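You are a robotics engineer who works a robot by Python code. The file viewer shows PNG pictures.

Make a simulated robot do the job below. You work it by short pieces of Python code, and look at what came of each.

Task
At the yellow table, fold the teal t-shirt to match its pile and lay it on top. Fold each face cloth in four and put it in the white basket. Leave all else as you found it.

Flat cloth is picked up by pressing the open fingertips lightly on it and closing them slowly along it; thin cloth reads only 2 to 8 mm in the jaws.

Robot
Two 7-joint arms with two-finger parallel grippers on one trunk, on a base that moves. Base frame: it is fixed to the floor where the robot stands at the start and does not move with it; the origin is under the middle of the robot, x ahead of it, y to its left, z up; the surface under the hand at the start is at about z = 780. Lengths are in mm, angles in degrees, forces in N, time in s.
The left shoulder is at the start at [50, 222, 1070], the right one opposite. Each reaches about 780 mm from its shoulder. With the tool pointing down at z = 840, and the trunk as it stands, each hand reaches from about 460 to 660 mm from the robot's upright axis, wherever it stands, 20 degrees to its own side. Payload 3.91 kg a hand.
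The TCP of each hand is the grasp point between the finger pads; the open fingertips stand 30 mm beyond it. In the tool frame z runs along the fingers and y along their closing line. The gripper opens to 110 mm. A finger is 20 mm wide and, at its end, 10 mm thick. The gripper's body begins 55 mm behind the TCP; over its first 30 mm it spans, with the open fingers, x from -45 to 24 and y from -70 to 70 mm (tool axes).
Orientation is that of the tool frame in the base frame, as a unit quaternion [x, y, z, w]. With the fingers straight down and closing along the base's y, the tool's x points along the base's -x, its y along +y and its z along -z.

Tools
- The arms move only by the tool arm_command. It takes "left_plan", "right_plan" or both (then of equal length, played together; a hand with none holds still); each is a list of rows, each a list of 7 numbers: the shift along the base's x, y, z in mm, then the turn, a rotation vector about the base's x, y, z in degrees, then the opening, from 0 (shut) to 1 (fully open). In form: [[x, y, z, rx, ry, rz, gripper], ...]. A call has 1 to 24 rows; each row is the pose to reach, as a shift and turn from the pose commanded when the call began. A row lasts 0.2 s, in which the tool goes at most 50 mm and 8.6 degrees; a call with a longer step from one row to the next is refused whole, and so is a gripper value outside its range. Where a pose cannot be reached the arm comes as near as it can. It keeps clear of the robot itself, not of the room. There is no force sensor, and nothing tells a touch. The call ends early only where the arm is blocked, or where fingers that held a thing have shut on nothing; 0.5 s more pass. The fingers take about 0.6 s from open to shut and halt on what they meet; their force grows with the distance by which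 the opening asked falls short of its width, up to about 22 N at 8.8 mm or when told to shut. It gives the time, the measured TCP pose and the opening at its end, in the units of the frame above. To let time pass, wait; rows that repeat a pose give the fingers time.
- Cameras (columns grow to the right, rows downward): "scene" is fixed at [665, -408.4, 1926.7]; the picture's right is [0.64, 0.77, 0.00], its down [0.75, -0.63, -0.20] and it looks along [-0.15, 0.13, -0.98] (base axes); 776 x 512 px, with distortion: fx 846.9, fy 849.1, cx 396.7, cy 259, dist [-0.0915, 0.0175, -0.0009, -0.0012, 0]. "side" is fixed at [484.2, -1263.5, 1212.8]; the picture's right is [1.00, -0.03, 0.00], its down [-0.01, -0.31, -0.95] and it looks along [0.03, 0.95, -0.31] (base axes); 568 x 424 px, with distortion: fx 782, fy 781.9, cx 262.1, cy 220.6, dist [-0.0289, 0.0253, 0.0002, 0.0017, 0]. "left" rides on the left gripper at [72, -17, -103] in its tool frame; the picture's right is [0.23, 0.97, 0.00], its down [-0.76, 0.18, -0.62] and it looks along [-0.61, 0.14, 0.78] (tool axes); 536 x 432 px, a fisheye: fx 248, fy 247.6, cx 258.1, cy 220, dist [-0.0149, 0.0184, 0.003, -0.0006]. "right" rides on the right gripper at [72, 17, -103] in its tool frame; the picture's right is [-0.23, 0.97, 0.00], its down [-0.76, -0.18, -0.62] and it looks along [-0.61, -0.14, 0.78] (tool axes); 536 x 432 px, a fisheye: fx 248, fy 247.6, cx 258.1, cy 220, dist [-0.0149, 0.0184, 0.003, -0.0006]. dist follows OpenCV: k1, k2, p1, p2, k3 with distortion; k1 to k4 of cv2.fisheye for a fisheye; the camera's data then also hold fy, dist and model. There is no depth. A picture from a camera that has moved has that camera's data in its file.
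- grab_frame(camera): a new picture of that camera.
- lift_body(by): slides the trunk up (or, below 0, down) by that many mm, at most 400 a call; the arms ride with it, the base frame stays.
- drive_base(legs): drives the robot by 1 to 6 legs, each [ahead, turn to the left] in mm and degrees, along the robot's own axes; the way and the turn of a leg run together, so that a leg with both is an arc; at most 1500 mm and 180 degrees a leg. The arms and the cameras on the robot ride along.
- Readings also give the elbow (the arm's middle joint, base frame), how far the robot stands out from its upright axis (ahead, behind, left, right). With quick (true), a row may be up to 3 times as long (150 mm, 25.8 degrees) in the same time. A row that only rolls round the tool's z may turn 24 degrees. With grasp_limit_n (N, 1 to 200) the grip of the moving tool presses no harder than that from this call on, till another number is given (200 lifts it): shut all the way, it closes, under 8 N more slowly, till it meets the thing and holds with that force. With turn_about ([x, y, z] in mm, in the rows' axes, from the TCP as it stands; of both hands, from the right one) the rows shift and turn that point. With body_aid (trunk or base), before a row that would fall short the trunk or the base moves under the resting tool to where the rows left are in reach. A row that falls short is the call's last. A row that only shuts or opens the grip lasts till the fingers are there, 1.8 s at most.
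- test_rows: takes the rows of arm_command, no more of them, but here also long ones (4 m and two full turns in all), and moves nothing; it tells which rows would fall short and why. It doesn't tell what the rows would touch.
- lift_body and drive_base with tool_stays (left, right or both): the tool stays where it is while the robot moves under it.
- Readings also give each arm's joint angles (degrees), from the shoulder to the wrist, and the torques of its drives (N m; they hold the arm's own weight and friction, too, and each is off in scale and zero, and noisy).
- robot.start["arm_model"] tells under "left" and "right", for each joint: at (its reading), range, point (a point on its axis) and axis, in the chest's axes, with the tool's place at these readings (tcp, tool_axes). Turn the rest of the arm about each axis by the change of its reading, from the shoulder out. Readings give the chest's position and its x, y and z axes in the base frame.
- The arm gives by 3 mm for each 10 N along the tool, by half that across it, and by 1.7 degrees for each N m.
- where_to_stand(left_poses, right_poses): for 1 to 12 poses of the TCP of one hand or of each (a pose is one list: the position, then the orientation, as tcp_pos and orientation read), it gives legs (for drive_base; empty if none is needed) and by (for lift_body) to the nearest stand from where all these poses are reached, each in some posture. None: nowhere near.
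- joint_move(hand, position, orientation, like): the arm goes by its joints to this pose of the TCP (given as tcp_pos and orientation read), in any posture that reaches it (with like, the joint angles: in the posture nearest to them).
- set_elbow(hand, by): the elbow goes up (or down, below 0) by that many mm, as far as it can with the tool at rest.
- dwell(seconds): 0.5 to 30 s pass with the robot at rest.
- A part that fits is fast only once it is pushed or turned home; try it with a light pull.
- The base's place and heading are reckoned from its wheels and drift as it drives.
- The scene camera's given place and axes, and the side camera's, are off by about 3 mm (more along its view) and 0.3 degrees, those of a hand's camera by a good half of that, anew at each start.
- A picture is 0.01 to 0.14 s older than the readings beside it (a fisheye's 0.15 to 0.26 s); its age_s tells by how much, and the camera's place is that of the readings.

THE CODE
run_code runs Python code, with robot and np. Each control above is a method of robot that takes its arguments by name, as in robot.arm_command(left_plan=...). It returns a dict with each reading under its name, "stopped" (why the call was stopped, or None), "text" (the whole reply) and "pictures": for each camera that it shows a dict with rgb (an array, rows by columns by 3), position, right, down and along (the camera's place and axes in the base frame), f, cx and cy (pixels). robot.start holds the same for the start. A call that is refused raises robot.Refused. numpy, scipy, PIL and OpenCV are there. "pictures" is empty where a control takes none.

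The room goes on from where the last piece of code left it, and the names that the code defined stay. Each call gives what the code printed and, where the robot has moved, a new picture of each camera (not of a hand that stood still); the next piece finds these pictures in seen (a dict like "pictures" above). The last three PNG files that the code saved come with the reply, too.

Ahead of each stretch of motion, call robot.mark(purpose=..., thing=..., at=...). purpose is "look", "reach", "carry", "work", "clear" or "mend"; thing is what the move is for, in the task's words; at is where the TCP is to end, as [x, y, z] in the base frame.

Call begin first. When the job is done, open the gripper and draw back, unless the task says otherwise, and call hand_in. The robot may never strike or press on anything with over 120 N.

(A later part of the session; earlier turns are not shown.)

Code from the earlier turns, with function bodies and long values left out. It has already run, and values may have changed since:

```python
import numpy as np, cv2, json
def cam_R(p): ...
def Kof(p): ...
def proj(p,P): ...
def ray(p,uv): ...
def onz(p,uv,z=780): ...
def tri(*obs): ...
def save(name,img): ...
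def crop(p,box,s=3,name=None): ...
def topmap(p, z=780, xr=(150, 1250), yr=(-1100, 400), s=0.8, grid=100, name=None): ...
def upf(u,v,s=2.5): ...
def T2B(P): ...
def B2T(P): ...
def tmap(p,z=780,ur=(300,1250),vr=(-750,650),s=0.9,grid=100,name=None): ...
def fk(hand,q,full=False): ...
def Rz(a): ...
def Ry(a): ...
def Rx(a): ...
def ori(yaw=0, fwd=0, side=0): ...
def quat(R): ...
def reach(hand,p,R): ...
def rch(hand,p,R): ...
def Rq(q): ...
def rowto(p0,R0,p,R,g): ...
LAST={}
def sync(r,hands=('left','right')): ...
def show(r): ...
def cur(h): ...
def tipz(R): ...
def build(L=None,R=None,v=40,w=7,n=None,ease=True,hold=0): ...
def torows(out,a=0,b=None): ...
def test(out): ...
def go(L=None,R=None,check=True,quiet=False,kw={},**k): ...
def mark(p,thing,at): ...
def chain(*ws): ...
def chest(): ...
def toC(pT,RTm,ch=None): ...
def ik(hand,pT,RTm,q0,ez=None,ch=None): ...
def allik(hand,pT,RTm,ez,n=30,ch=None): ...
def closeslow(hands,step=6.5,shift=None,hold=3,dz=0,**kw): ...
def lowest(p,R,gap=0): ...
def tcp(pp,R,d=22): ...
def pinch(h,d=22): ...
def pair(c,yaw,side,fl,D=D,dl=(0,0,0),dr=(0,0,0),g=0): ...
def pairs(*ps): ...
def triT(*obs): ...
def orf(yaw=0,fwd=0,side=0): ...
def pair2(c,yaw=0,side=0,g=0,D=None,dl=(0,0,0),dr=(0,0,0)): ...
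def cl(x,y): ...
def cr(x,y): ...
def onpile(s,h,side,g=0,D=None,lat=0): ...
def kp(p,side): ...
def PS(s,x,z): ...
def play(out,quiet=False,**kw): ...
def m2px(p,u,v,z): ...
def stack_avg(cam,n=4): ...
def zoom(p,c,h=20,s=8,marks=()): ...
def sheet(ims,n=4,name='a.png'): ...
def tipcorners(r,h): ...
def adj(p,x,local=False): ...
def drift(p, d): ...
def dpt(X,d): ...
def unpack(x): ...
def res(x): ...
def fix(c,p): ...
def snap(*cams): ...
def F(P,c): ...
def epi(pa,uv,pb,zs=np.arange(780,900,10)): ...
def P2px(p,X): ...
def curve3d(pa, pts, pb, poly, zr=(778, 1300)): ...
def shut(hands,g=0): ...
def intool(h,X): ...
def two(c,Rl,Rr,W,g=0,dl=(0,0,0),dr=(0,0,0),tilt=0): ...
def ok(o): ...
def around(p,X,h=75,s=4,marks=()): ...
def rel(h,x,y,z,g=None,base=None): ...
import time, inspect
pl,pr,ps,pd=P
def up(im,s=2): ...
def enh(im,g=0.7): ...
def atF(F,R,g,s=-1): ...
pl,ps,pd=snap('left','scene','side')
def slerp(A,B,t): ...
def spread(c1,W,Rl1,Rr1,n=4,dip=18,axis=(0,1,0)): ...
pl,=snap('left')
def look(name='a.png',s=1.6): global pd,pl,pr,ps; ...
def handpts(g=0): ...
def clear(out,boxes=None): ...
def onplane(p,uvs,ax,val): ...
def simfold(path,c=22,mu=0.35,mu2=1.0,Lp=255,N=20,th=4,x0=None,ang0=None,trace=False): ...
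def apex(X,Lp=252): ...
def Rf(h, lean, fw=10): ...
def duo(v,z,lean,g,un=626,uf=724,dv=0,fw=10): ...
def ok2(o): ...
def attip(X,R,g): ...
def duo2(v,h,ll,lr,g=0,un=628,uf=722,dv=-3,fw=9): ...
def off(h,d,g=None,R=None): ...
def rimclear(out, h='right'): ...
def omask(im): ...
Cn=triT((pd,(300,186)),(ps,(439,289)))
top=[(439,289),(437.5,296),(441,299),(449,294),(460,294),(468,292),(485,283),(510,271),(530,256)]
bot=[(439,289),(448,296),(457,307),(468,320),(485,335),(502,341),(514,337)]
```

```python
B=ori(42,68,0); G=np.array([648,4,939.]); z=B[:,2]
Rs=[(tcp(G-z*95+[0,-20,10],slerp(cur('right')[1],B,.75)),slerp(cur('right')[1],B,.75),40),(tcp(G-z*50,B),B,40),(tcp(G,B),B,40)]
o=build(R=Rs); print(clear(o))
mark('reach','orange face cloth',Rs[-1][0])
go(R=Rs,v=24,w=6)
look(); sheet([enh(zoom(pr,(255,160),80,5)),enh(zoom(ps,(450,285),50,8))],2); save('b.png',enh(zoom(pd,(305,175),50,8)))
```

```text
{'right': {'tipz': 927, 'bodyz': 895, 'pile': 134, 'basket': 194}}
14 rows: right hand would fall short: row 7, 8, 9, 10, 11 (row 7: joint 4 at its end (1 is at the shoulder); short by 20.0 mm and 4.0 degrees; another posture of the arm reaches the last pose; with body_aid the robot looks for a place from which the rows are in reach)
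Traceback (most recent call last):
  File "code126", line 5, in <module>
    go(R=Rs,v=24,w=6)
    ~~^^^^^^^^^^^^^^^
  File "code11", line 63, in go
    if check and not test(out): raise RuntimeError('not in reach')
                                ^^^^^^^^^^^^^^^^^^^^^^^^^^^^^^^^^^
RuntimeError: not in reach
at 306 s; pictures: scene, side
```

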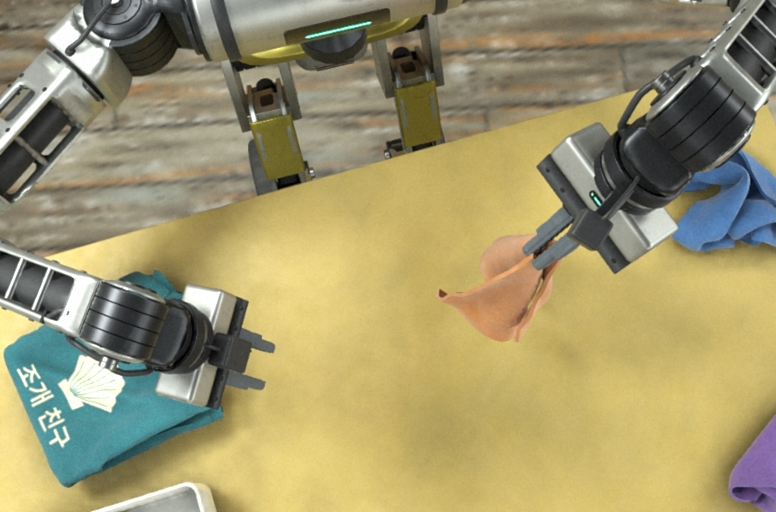

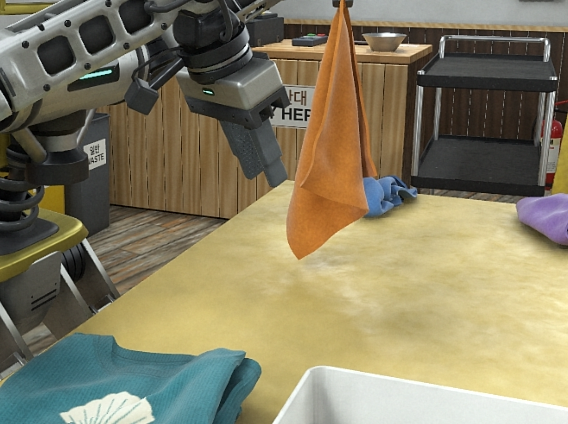

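```python
for yaw,fw in [(45,66),(50,66),(55,66)]:
    B=ori(yaw,fw,0); z=B[:,2]; M=slerp(cur('right')[1],B,.7)
    Rs=[(tcp((632,-75,968),M),M,40),(tcp(G-z*38,B),B,40),(tcp(G,B),B,40)]
    v,t=ok2(build(R=Rs,v=24,w=6)); print(yaw,fw,t)
    if v: break
mark('reach','orange face cloth',Rs[-1][0])
go(R=Rs,v=20,w=6)
look(); sheet([enh(zoom(pr,(255,160),80,5)),enh(zoom(ps,(450,285),50,8))],2); save('b.png',enh(zoom(pd,(305,175),50,8)))
```

```text
45 66 12 rows: every row is in reach
15 rows: every row is in reach
t=309.1 stopped=None
left: T[ 656.3   81.1 1191.1] err[-0.3  0.6  0. ] z[ 0.15 -0.48 -0.87] y[-0.95 -0.31  0.  ] gap 4.6 q[127.6, 44.3, -86.5, 90.2, -52.3, 89.2, -13.7] elb[ 475.  369. 1211.] tq[11.51, -3.35, 6.0, -2.15, 0.2, -0.17, -0.16]
right: T[633.3  -9.8 947.6] err[-0.5  0.4 -0.3] z[ 0.65  0.65 -0.41] y[-0.71  0.71 -0.  ] gap 39.7 q[64.9, 32.7, -76.7, 132.3, 21.8, -60.1, 56.7] elb[ 507. -414.  965.] tq[10.16, -0.18, 5.3, 2.0, -0.59, 0.5, -0.09]
base T[234.7 -39.9] hd -2.2 chest z 1071.5
at 309 s; pictures: scene, right, side, a.png, b.png
```

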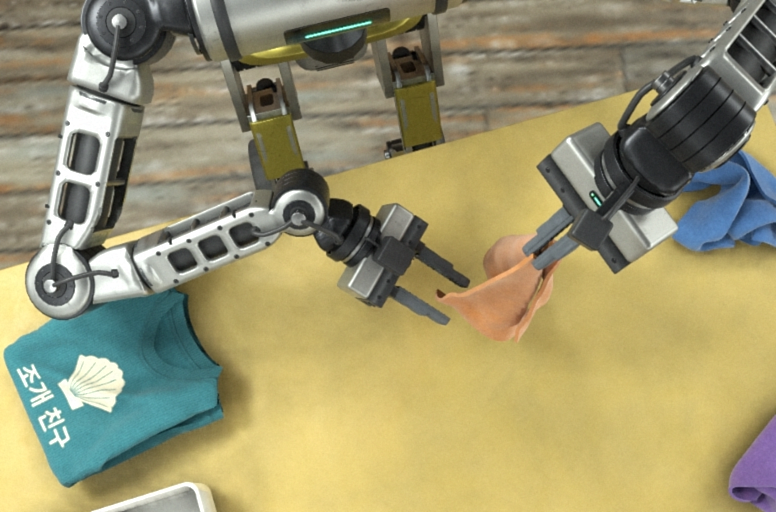

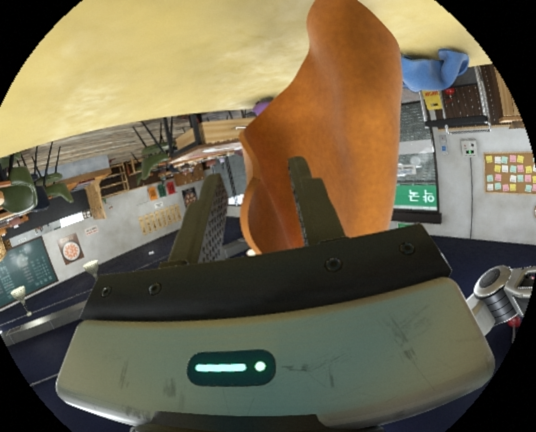

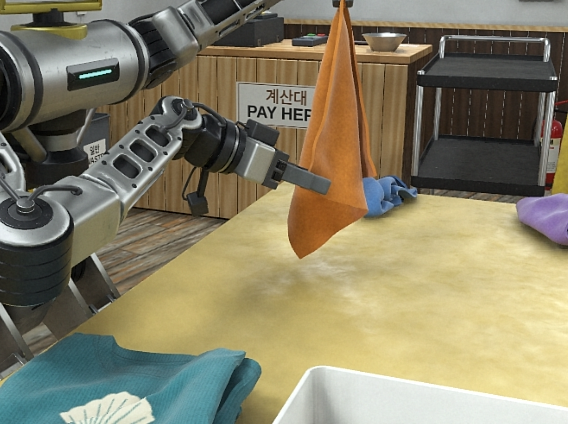

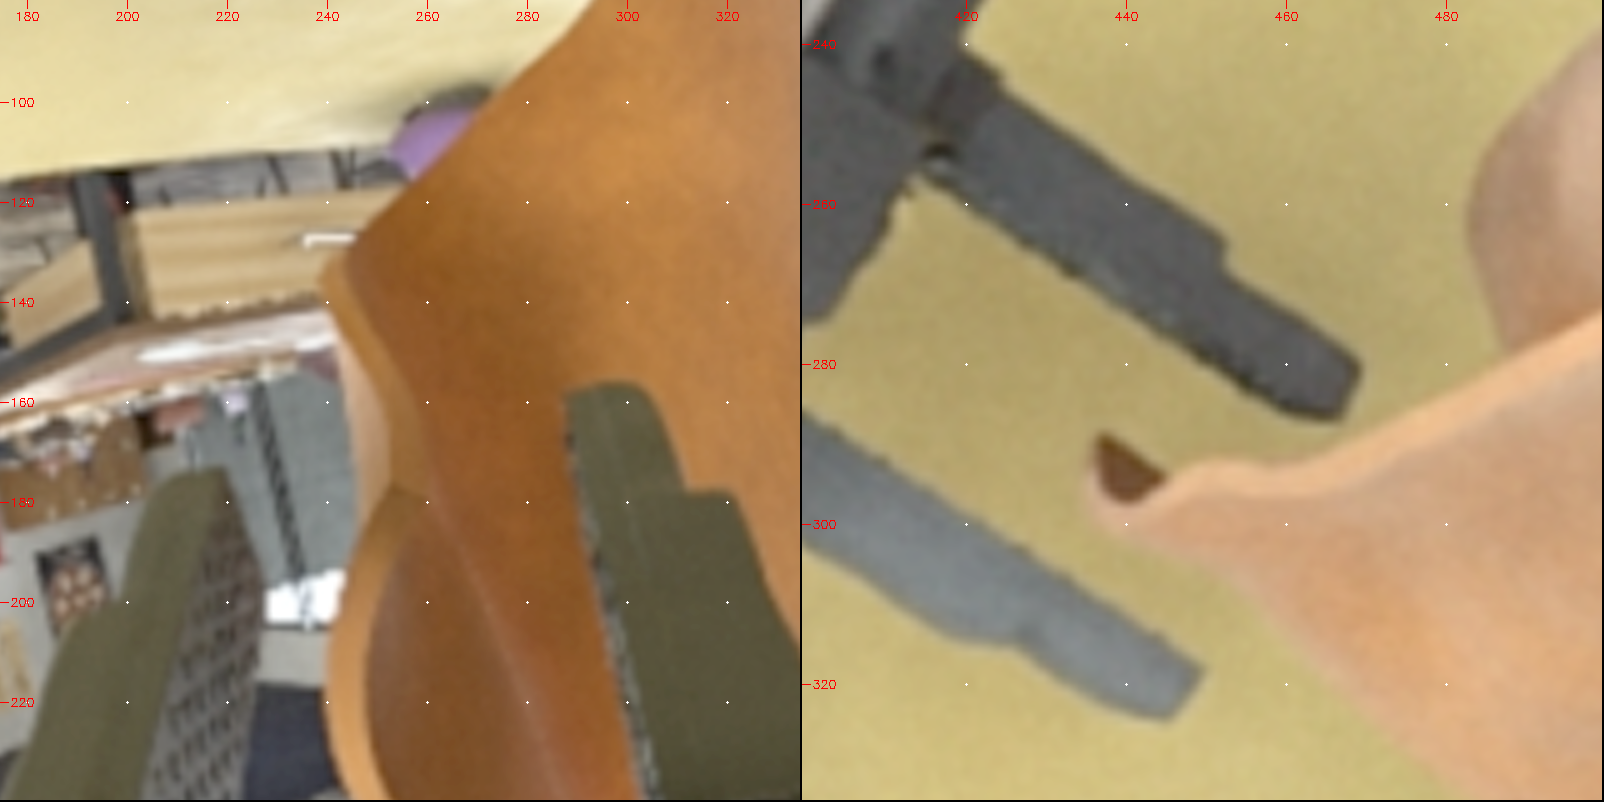

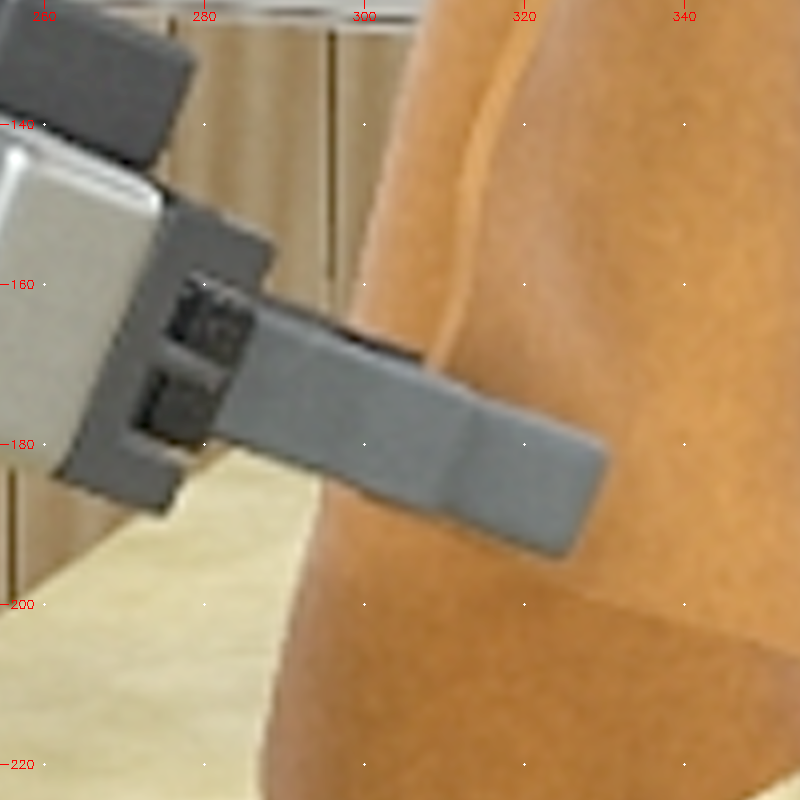

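```python
X=triT((pr,(256,178)),(ps,(436.5,289))); print(X,intool('right',X[0]))
p,Rm,g=cur('right')
closeslow(['right'],step=14,hold=0,shift={'right':Rm@np.array([-2,0,0.])})
def spread(c1,W,Rl1,Rr1,n=4,dip=14,axis=(0,1,0),lift=25):
    pl_,pr_=pinch('left'),pinch('right'); Rl0,Rr0=cur('left')[1],cur('right')[1]
    c0=(pl_+pr_)/2; d0=pl_-pr_; W0=np.linalg.norm(d0); d0=d0/W0; d1=np.array(axis,float); om=np.arccos(np.clip(d0@d1,-1,1))
    Ls,Rs=[],[]
    for t in np.linspace(0,1,n+1)[1:]:
        d=(np.sin((1-t)*om)*d0+np.sin(t*om)*d1)/np.sin(om); w=W0+(W-W0)*t-dip*np.sin(np.pi*t); c=c0+(np.array(c1)-c0)*t+[0,0,lift*np.sin(np.pi*t)]
        A,B=slerp(Rl0,Rl1,t),slerp(Rr0,Rr1,t)
        Ls.append((tcp(c+d*w/2,A),A,0)); Rs.append((tcp(c-d*w/2,B),B,0))
    return Ls,Rs
Rl0,Rr0=ori(90,-45,0),ori(90,5,0)
Ls,Rs=spread((605,0,1062),236,Ry(-10)@Rl0,Ry(-10)@Rr0)
if LAST['right_gripper' if 'right_gripper' in LAST else list(LAST)[0]] is not None: pass
mark('work','orange face cloth',Ls[-1][0])
go(Ls,Rs,v=22,w=5,hold=2)
look(); sheet([enh(zoom(pd,(285,185),140,3)),enh(crop(ps,(300,150,600,340),3))],2)
```

```text
(array([629. ,  -8. , 934.1]), [[0.0, 0.0], [0.0, 0.1]]) [[13.4  4.9  4. ]]
t=315.1 stopped=None
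left: T[ 656.3   81.  1191.2] err[-0.3  0.6  0.1] z[ 0.15 -0.48 -0.87] y[-0.95 -0.31  0.  ] gap 4.6 q[127.6, 44.3, -86.5, 90.2, -52.3, 89.2, -13.7] elb[ 475.  369. 1211.] tq[11.17, -3.05, 5.89, -2.24, 0.19, -0.18, -0.2]
right: T[634.3 -10.  949.7] err[-0.1 -0.3 -0.1] z[ 0.65  0.65 -0.41] y[-0.71  0.71 -0.  ] gap 4.9 q[65.2, 32.7, -76.5, 132.2, 22.4, -60.2, 56.6] elb[ 508. -415.  966.] tq[10.03, -0.03, 5.5, 1.88, -0.63, 0.54, -0.06]
base T[234.7 -39.9] hd -2.2 chest z 1071.5
18 rows: every row is in reach
t=318.8 stopped=None
left: T[ 602.   132.9 1077.5] err[-0.3 -0.6  0.2] z[ 0.12 -0.71 -0.69] y[-0.98  0.   -0.18] gap 4.3 q[109.5, 74.6, -82.8, 118.8, -49.2, 69.7, -44.8] elb[ 391.  461. 1106.] tq[8.44, -2.27, 5.79, -1.5, 0.01, 0.05, -0.2]
right: T[ 600.4 -119.5 1083.8] err[-0.8  0.4  0.2] z[ 0.17  0.09 -0.98] y[-0.99  0.   -0.17] gap 4.9 q[111.1, 30.1, -74.1, 107.9, 107.5, -101.6, -9.8] elb[ 517. -403. 1172.] tq[11.32, 0.54, 4.87, -2.33, -0.24, -0.35, -0.08]
base T[234.7 -39.9] hd -2.2 chest z 1070.4
at 319 s; pictures: scene, right, left, side, a.png
```

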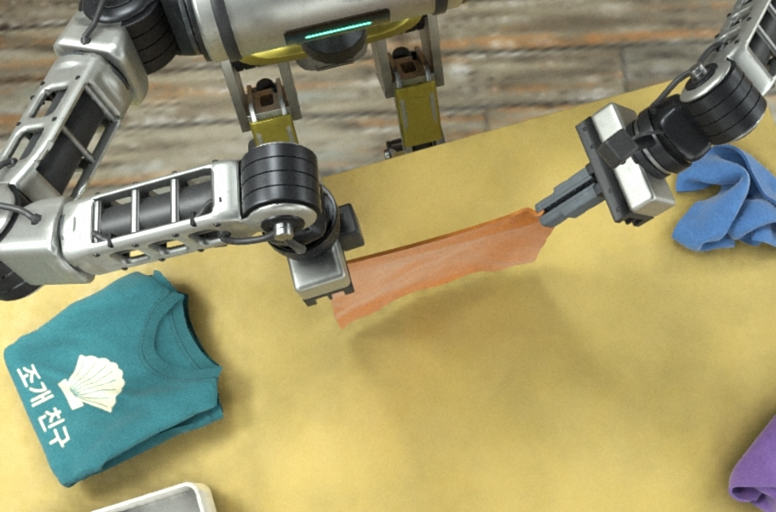

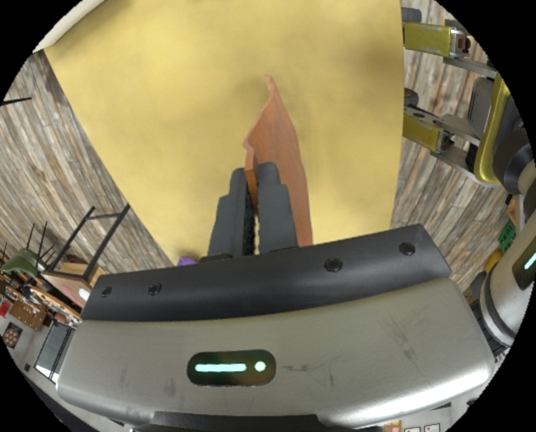

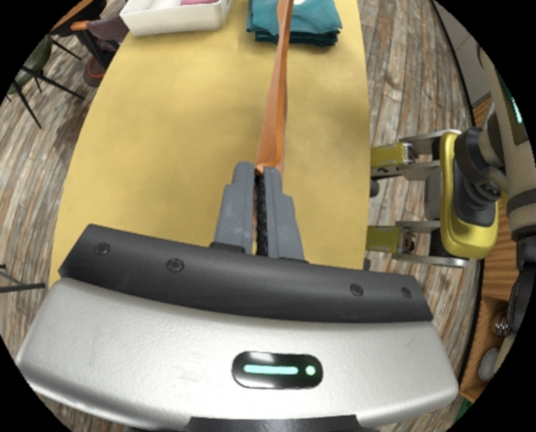

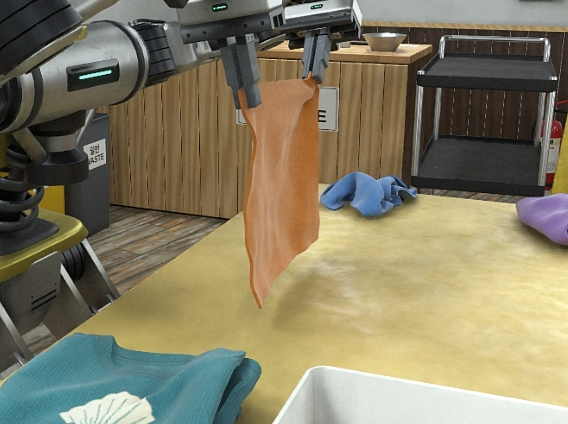

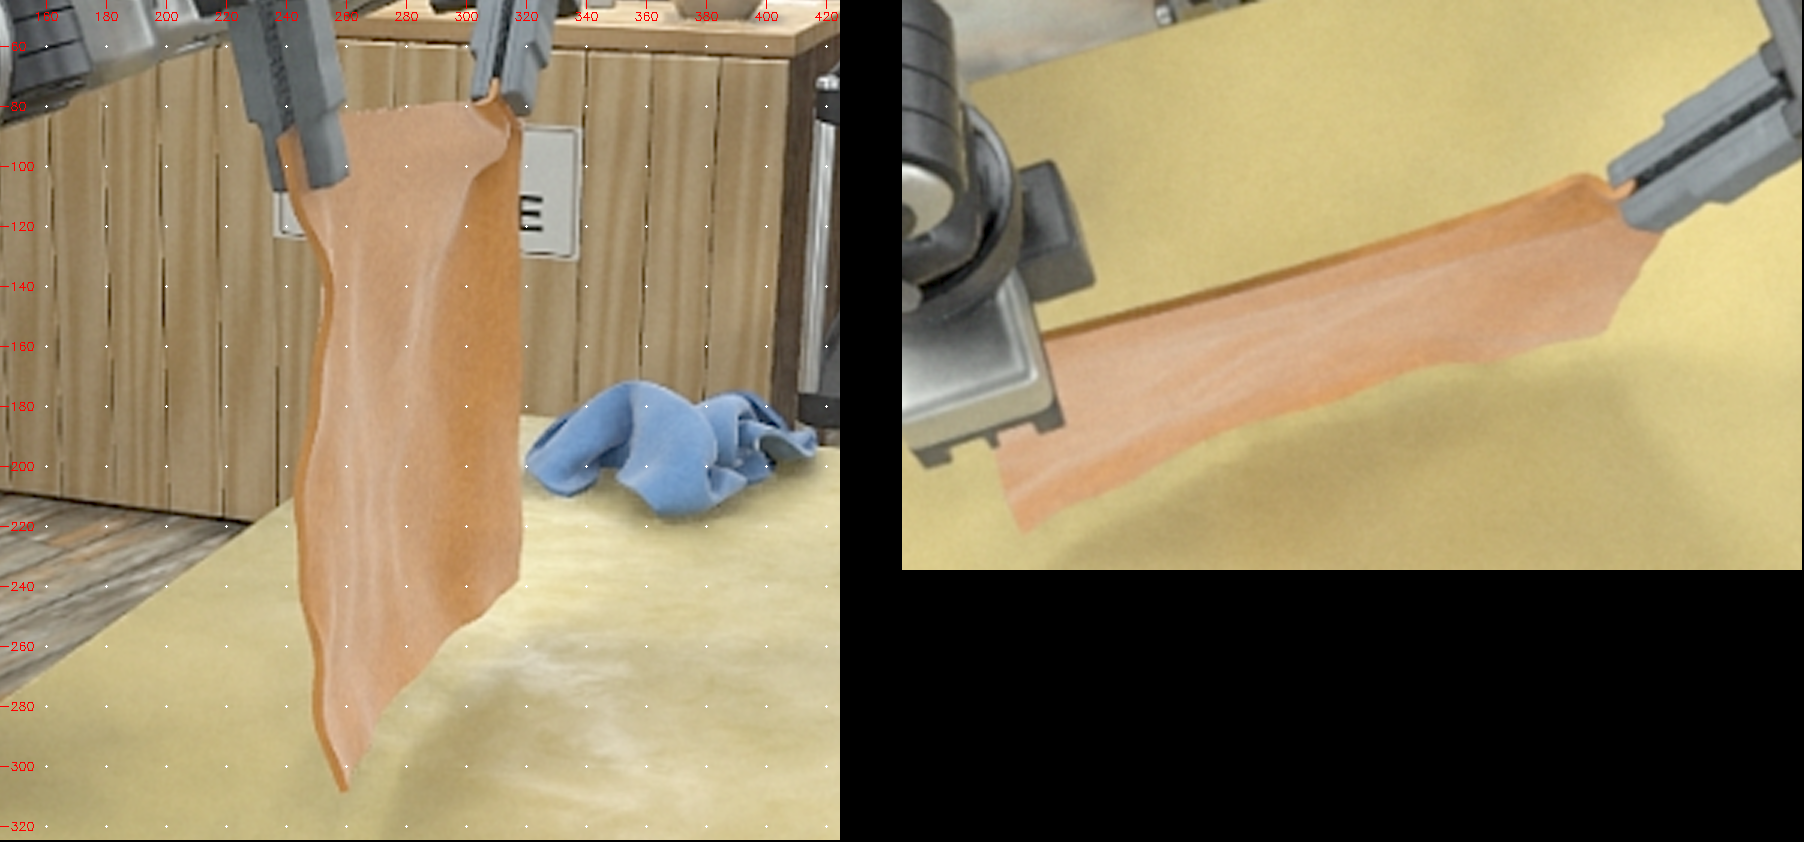

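```python
print(triT((pd,(259,308)),(ps,(341.3,327.3))),triT((pd,(318,238)),(ps,(534.3,261))))
print(curve3d(ps,[(350,260),(400,246),(450,231),(500,216),(527,208.5)],pd,[(238,90),(262,82),(280,80),(303,78)],(1030,1130)))
```

```text
(array([ 623.4, -132.3,  806.9]), [[0.4, 0.0], [-0.2, -0.3]]) (array([611.4, 142.6, 808.2]), [[-0.2, -0.1], [0.1, 0.2]])
[[ 5.9600e+02 -9.8200e+01  1.0750e+03  4.0000e-01]
 [ 5.9610e+02 -4.4700e+01  1.0740e+03  1.0000e-01]
 [ 5.9430e+02  1.0300e+01  1.0686e+03  2.0000e-01]
 [ 5.9240e+02  6.6600e+01  1.0628e+03  2.0000e-01]
 [ 5.9210e+02  9.7300e+01  1.0601e+03  1.0000e-01]]
at 319 s; pictures: none, as the robot has not moved
```

```python
Ls,Rs=pairs(two((615,0,1046),Rl0,Rr0,236,tilt=10),two((640,0,1029),Rl0,Rr0,236,tilt=10),two((684,0,987),Rl0,Rr0,236,tilt=10),two((733,0,937),Rl0,Rr0,236,tilt=10))
mark('work','orange face cloth',Ls[-1][0])
go(Ls,Rs,v=22,w=4)
look(); sheet([enh(zoom(pd,(315,215),140,3)),tmap(ps,782,(480,880),(-220,230),2,50)],2)
```

```text
10 rows: every row is in reach
t=321.3 stopped=None
left: T[729.9 132.9 952.3] err[-0.4 -0.7 -0. ] z[ 0.12 -0.71 -0.69] y[-0.98  0.   -0.18] gap 4.3 q[92.8, 59.9, -91.5, 94.7, -53.3, 59.2, -67.4] elb[ 464.  424. 1080.] tq[13.07, -0.34, 7.2, -0.88, -0.02, 0.14, -0.14]
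right: T[ 728.1 -119.7  958.6] err[-1.1  0.2  0. ] z[ 0.17  0.09 -0.98] y[-0.98 -0.   -0.17] gap 4.9 q[96.3, 25.2, -85.0, 89.1, 89.1, -88.7, -28.2] elb[ 546. -380. 1104.] tq[14.24, 0.63, 5.65, -1.24, -0.43, -0.27, -0.14]
base T[234.7 -39.9] hd -2.2 chest z 1072.0
at 321 s; pictures: scene, right, left, side, a.png
```

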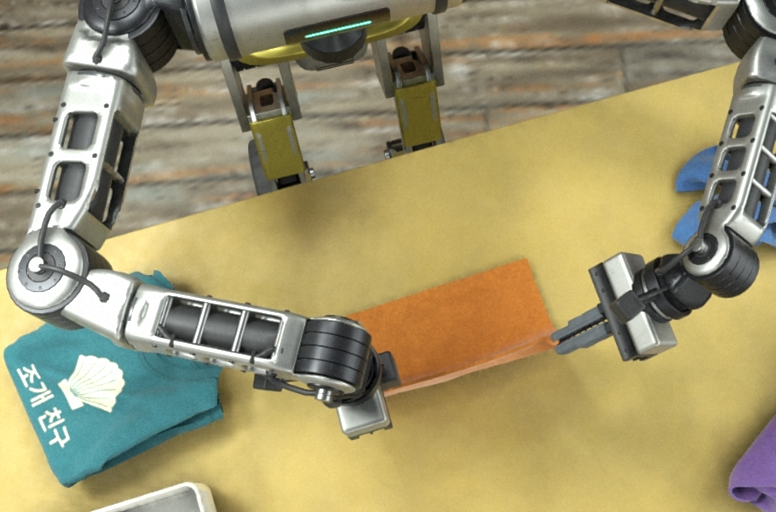

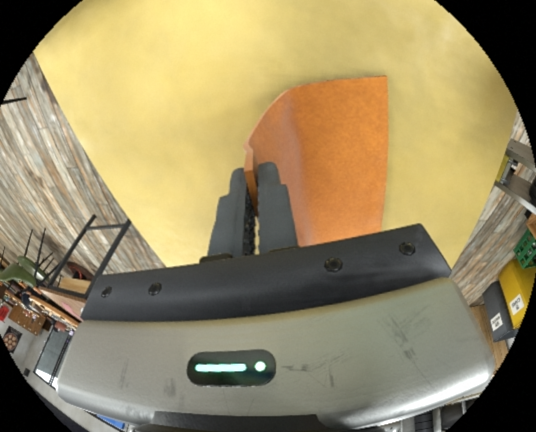

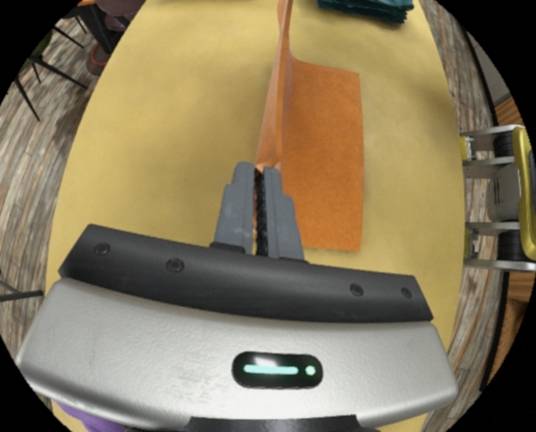

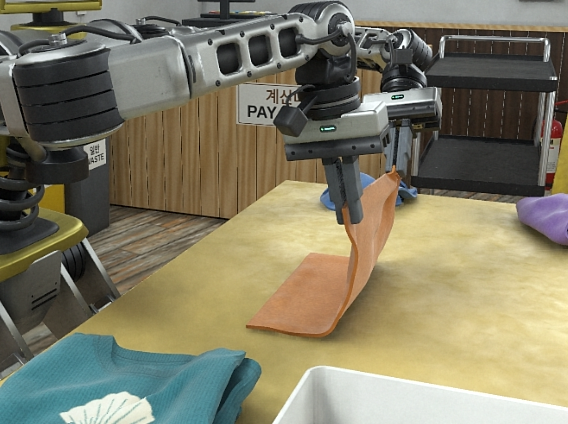

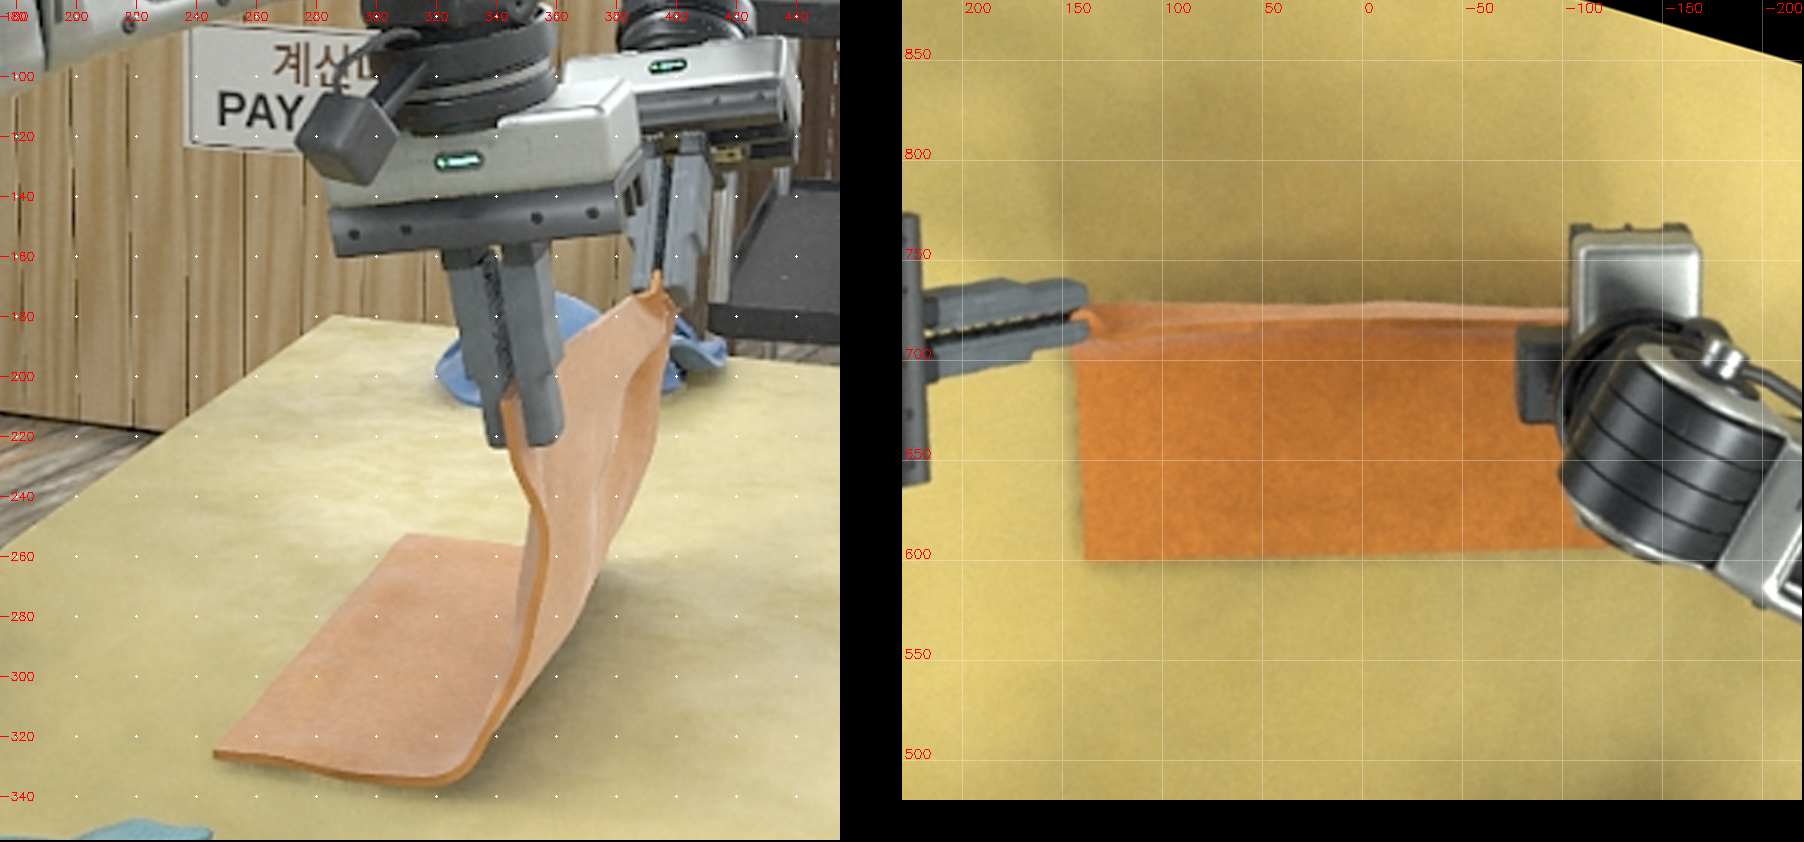

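```python
Ls,Rs=pairs(two((682,0,874),ori(90,-40,0),Rr0,236,tilt=19),two((629,0,808),ori(90,-33,0),Rr0,236,tilt=30,dl=(-3,0,0),dr=(3,0,-1)))
o=build(Ls,Rs,v=20,w=4); print(clear(o))
mark('work','orange face cloth',Ls[-1][0])
go(Ls,Rs,v=20,w=4)
look(); sheet([enh(zoom(pd,(300,260),105,4)),tmap(ps,785,(480,880),(-220,230),2,50)],2)
```

```text
{'left': {'tipz': 792, 'bodyz': 808, 'pile': 390, 'basket': 454}, 'right': {'tipz': 794, 'bodyz': 837, 'pile': 69, 'basket': 183}}
11 rows: every row is in reach
t=324.1 stopped=None
left: T[617.6 129.3 827.1] err[ 0.8 -0.7  3.1] z[ 0.42 -0.56 -0.72] y[-0.86  0.   -0.51] gap 4.3 q[82.0, 76.4, -107.0, 131.8, -119.2, 29.5, -32.1] elb[ 386.  464. 1053.] tq[5.29, 2.14, 3.1, 0.81, 0.05, 0.97, -0.11]
right: T[ 620.7 -119.7  826.1] err[-0.3  0.2  0.1] z[ 0.49  0.09 -0.86] y[-0.87  0.   -0.5 ] gap 3.2 q[83.1, 34.2, -101.1, 127.8, 45.7, -79.3, 7.0] elb[ 524. -422. 1036.] tq[11.21, 1.36, 4.89, 0.4, -0.37, -0.43, -0.14]
base T[234.7 -39.9] hd -2.2 chest z 1070.9
at 324 s; pictures: scene, right, left, side, a.png
```

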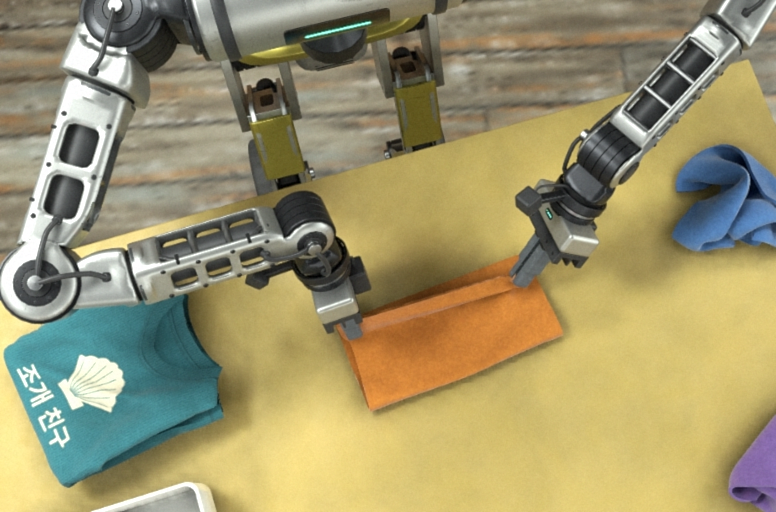

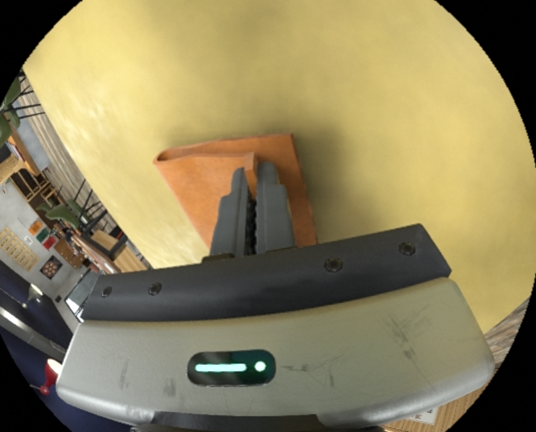

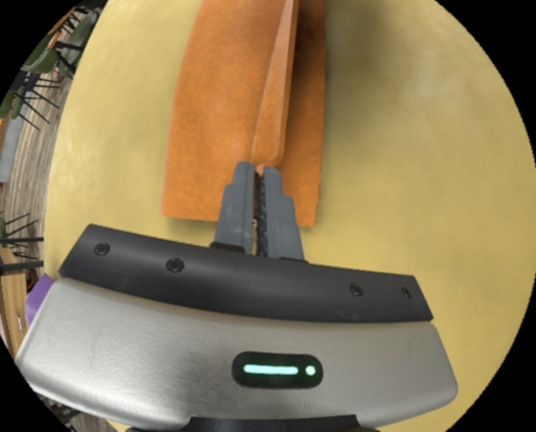

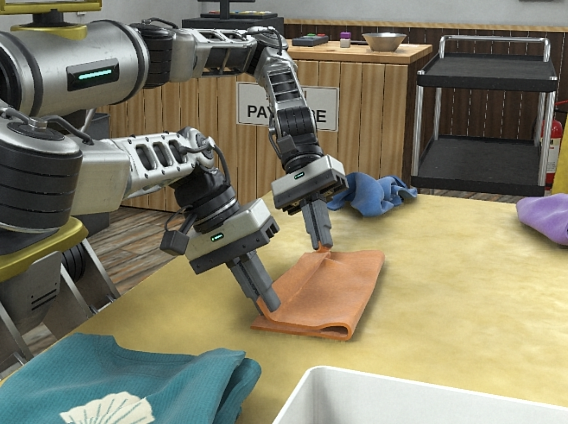

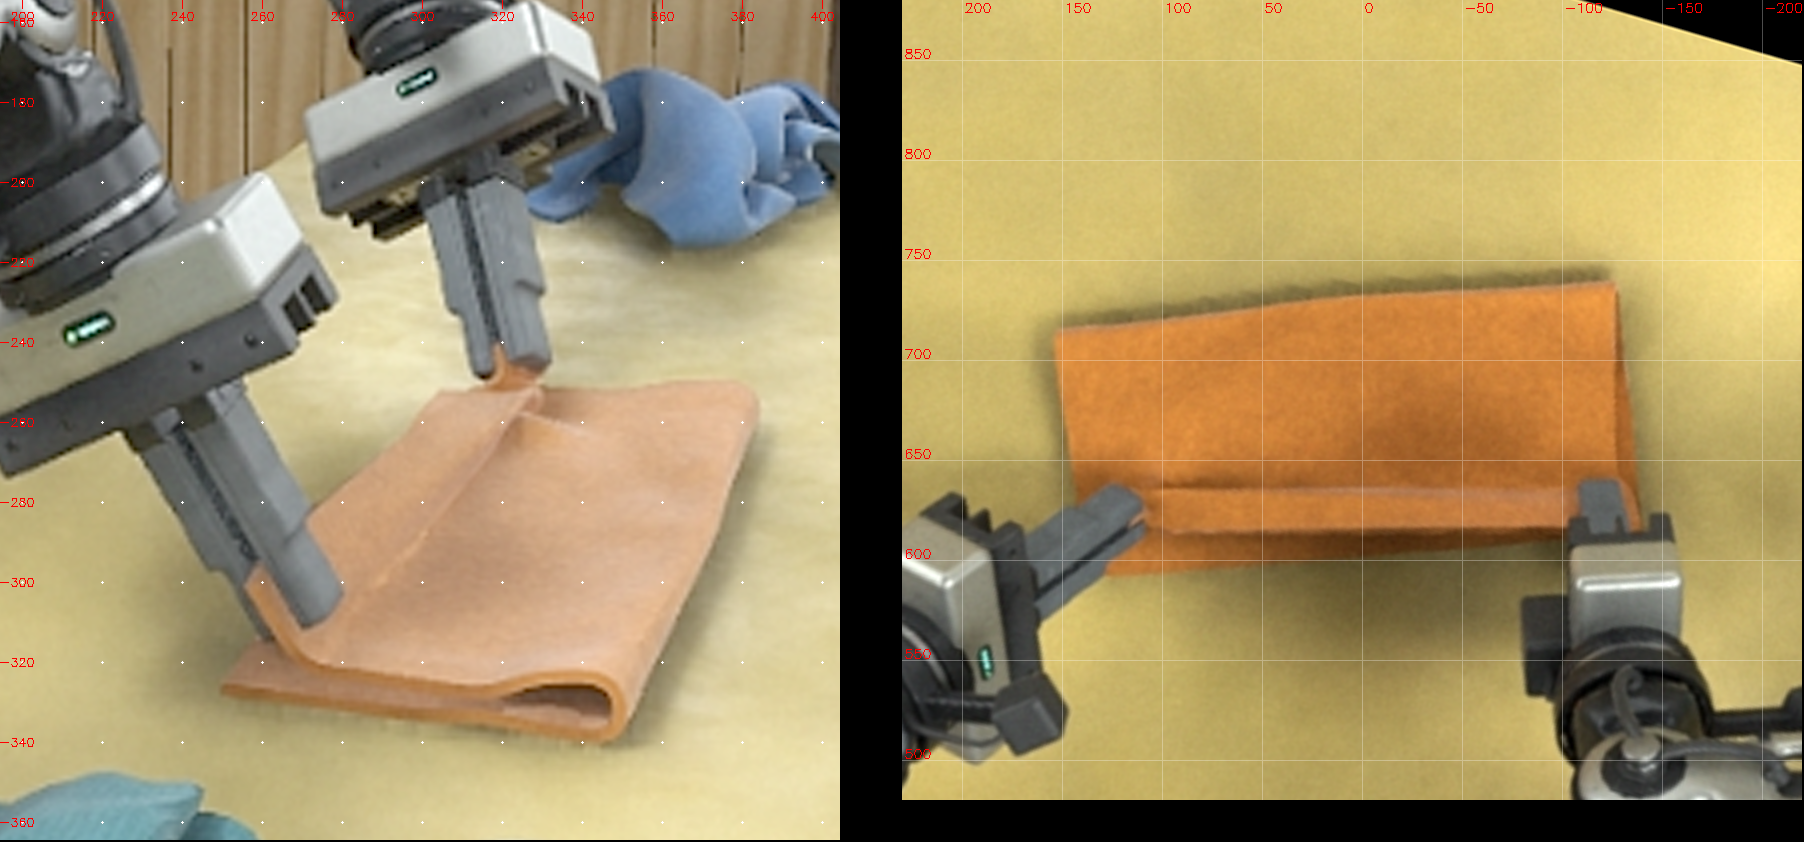

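```python
a,b=two((629,0,808),ori(90,-24,0),Rr0,236,tilt=30,dl=(-20,2,2),dr=(2,0,-1))
go([a],[b],v=8,w=3)
look(); sheet([enh(zoom(pd,(300,260),105,4)),tmap(ps,785,(480,880),(-220,230),2,50)],2)
```

```text
5 rows: every row is in reach
t=325.4 stopped=None
left: T[599.4 127.3 828.4] err[ 0.4 -1.7  1. ] z[ 0.46 -0.42 -0.79] y[-0.86  0.01 -0.51] gap 4.3 q[80.7, 74.5, -104.5, 138.9, -133.2, 44.1, -16.0] elb[ 395.  461. 1050.] tq[6.51, 2.61, 4.27, 0.73, -0.25, 1.11, -0.08]
right: T[ 620.1 -119.2  826.3] err[0.  0.7 0.3] z[ 0.49  0.09 -0.87] y[-0.87  0.   -0.49] gap 3.2 q[83.1, 34.3, -101.0, 128.0, 45.7, -79.3, 7.0] elb[ 524. -422. 1036.] tq[10.72, 1.6, 4.57, 0.35, -0.46, -0.94, -0.1]
base T[234.7 -39.9] hd -2.2 chest z 1070.9
at 325 s; pictures: scene, left, side, a.png
```

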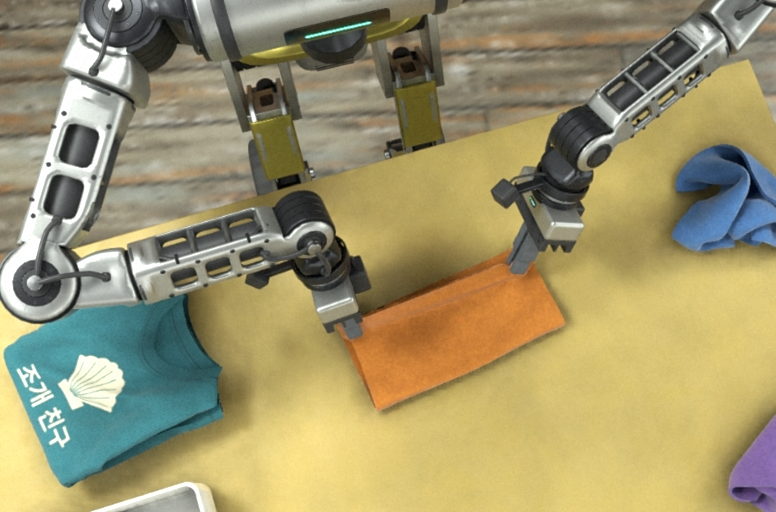

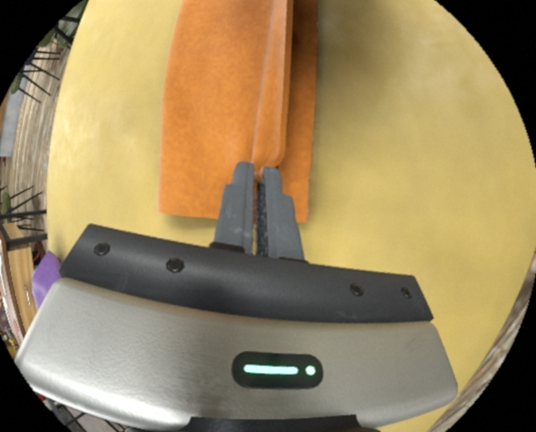

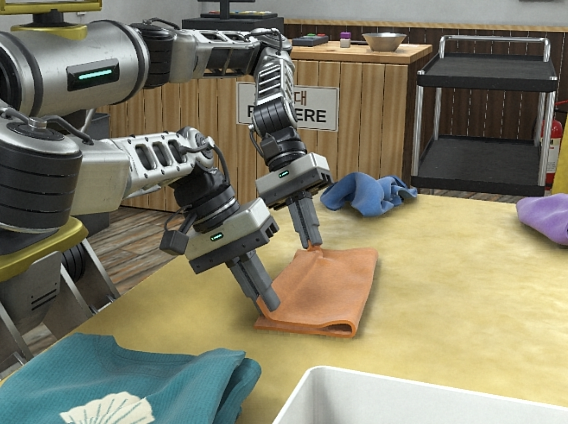

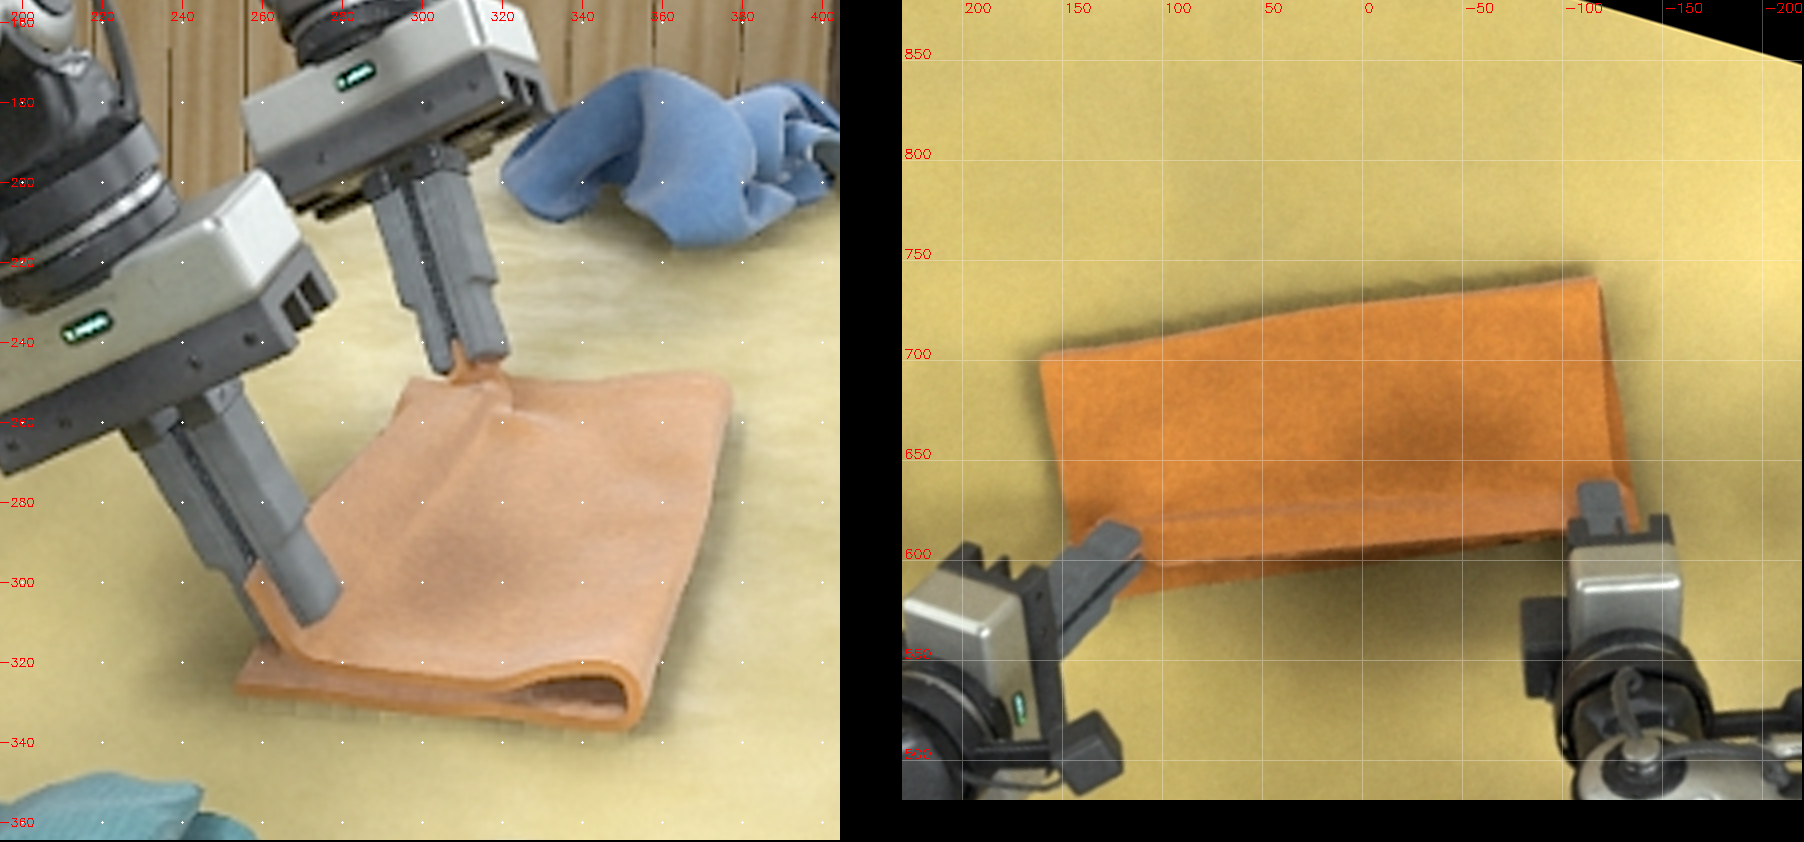

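```python
def Rf2(h,lean,th,fw=9): return Rz(th)@Rf(h,lean,fw)
l1=rel('left',0,0,-6,20); r1=rel('right',0,0,-6,20)
l2=rel('left',0,0,-45,26); r2=rel('right',0,0,-45,26)
th=8
A1,B1=Rf2('left',0,th),Rf2('right',-2,th)
A,B=slerp(cur('left')[1],A1,.5),slerp(cur('right')[1],B1,.5)
l3=(np.array([655,175,900.]),A,45); r3=(np.array([580,-15,900.]),B,45)
l4,r4=attip((686,130,822),A1,46),attip((596,116,822),B1,46)
o=build([l1,l2,l3,l4],[r1,r2,r3,r4]); print(clear(o),ok2(o))
```

```text
{'left': {'tipz': 798, 'bodyz': 828, 'pile': 346, 'basket': 413}, 'right': {'tipz': 798, 'bodyz': 846, 'pile': 72, 'basket': 205}} (False, '21 rows: left hand would fall short: row 2, 3 (row 2: joint 4 at its end (1 is at the shoulder); short by 8.0 mm and 0.0 degrees; another posture of the arm reaches the l')
at 325 s; pictures: scene, side
```

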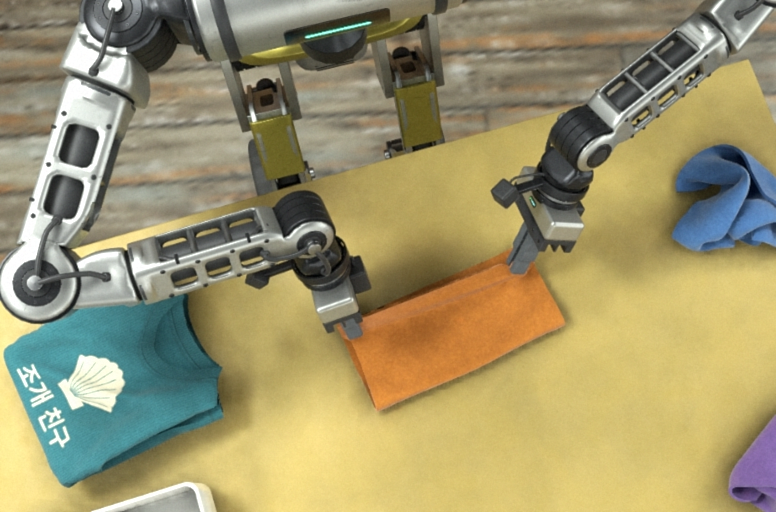

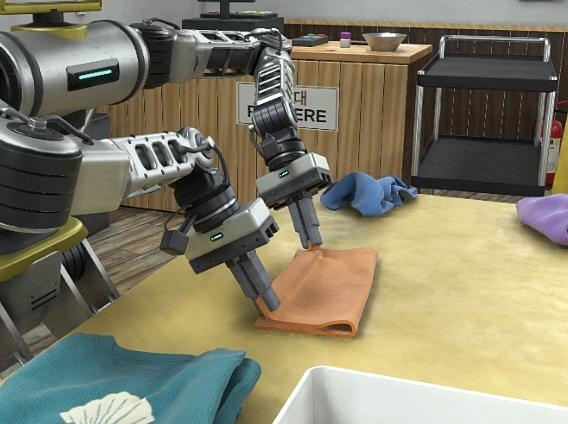

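```python
pL=pinch('left'); Rl_=cur('left')[1]
M1=Ry(-27)@ori(90,-24,0); M2=Ry(-18)@ori(92,-24,0)
l1=(tcp(pL+[-2,2,5],M1),M1,20); l2=(tcp(pL+[-16,16,38],M2),M2,26)
o=build([l1,l2,l3,l4],[r1,r2,r3,r4]); print(clear(o),ok2(o))
mark('clear','orange face cloth',l2[0])
go([l1,l2],[r1,r2],v=14,quiet=True)
mark('reach','orange face cloth',l4[0])
go([l3,l4],[r3,r4],v=35,w=7.5)
look(); sheet([enh(zoom(pd,(320,270),105,4)),tmap(ps,785,(480,880),(-220,230),2,50)],2)
sheet([tmap(pr,785,(540,740),(60,200),4,20),tmap(pl,790,(540,740),(60,200),4,20)],2,'b.png')
```

```text
{'left': {'tipz': 797, 'bodyz': 831, 'pile': 346, 'basket': 413}, 'right': {'tipz': 795, 'bodyz': 843, 'pile': 71, 'basket': 203}} (True, '19 rows: every row is in reach')
5 rows: every row is in reach
16 rows: every row is in reach
t=330.6 stopped=None
left: T[690.1 130.7 851.7] err[-0.5  0.1  0.1] z[-0.15 -0.02 -0.99] y[ 0.14 -0.99  0.  ] gap 45.5 q[91.8, 40.7, -98.4, 92.5, -81.1, 87.0, 60.7] elb[ 534.  353. 1075.] tq[13.95, -0.22, 6.51, 0.4, 0.09, 0.31, -0.2]
right: T[591.1 115.9 851.4] err[-0.1 -0.5 -0.2] z[ 0.16 -0.01 -0.99] y[-0.14  0.99 -0.03] gap 44.1 q[81.3, -16.0, -88.1, 79.2, 71.6, -93.6, 84.0] elb[ 555. -170. 1029.] tq[11.36, -1.19, 5.91, 0.84, -0.09, -0.04, -0.04]
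base T[234.7 -39.9] hd -2.2 chest z 1070.9
at 331 s; pictures: scene, right, left, side, a.png, b.png
```

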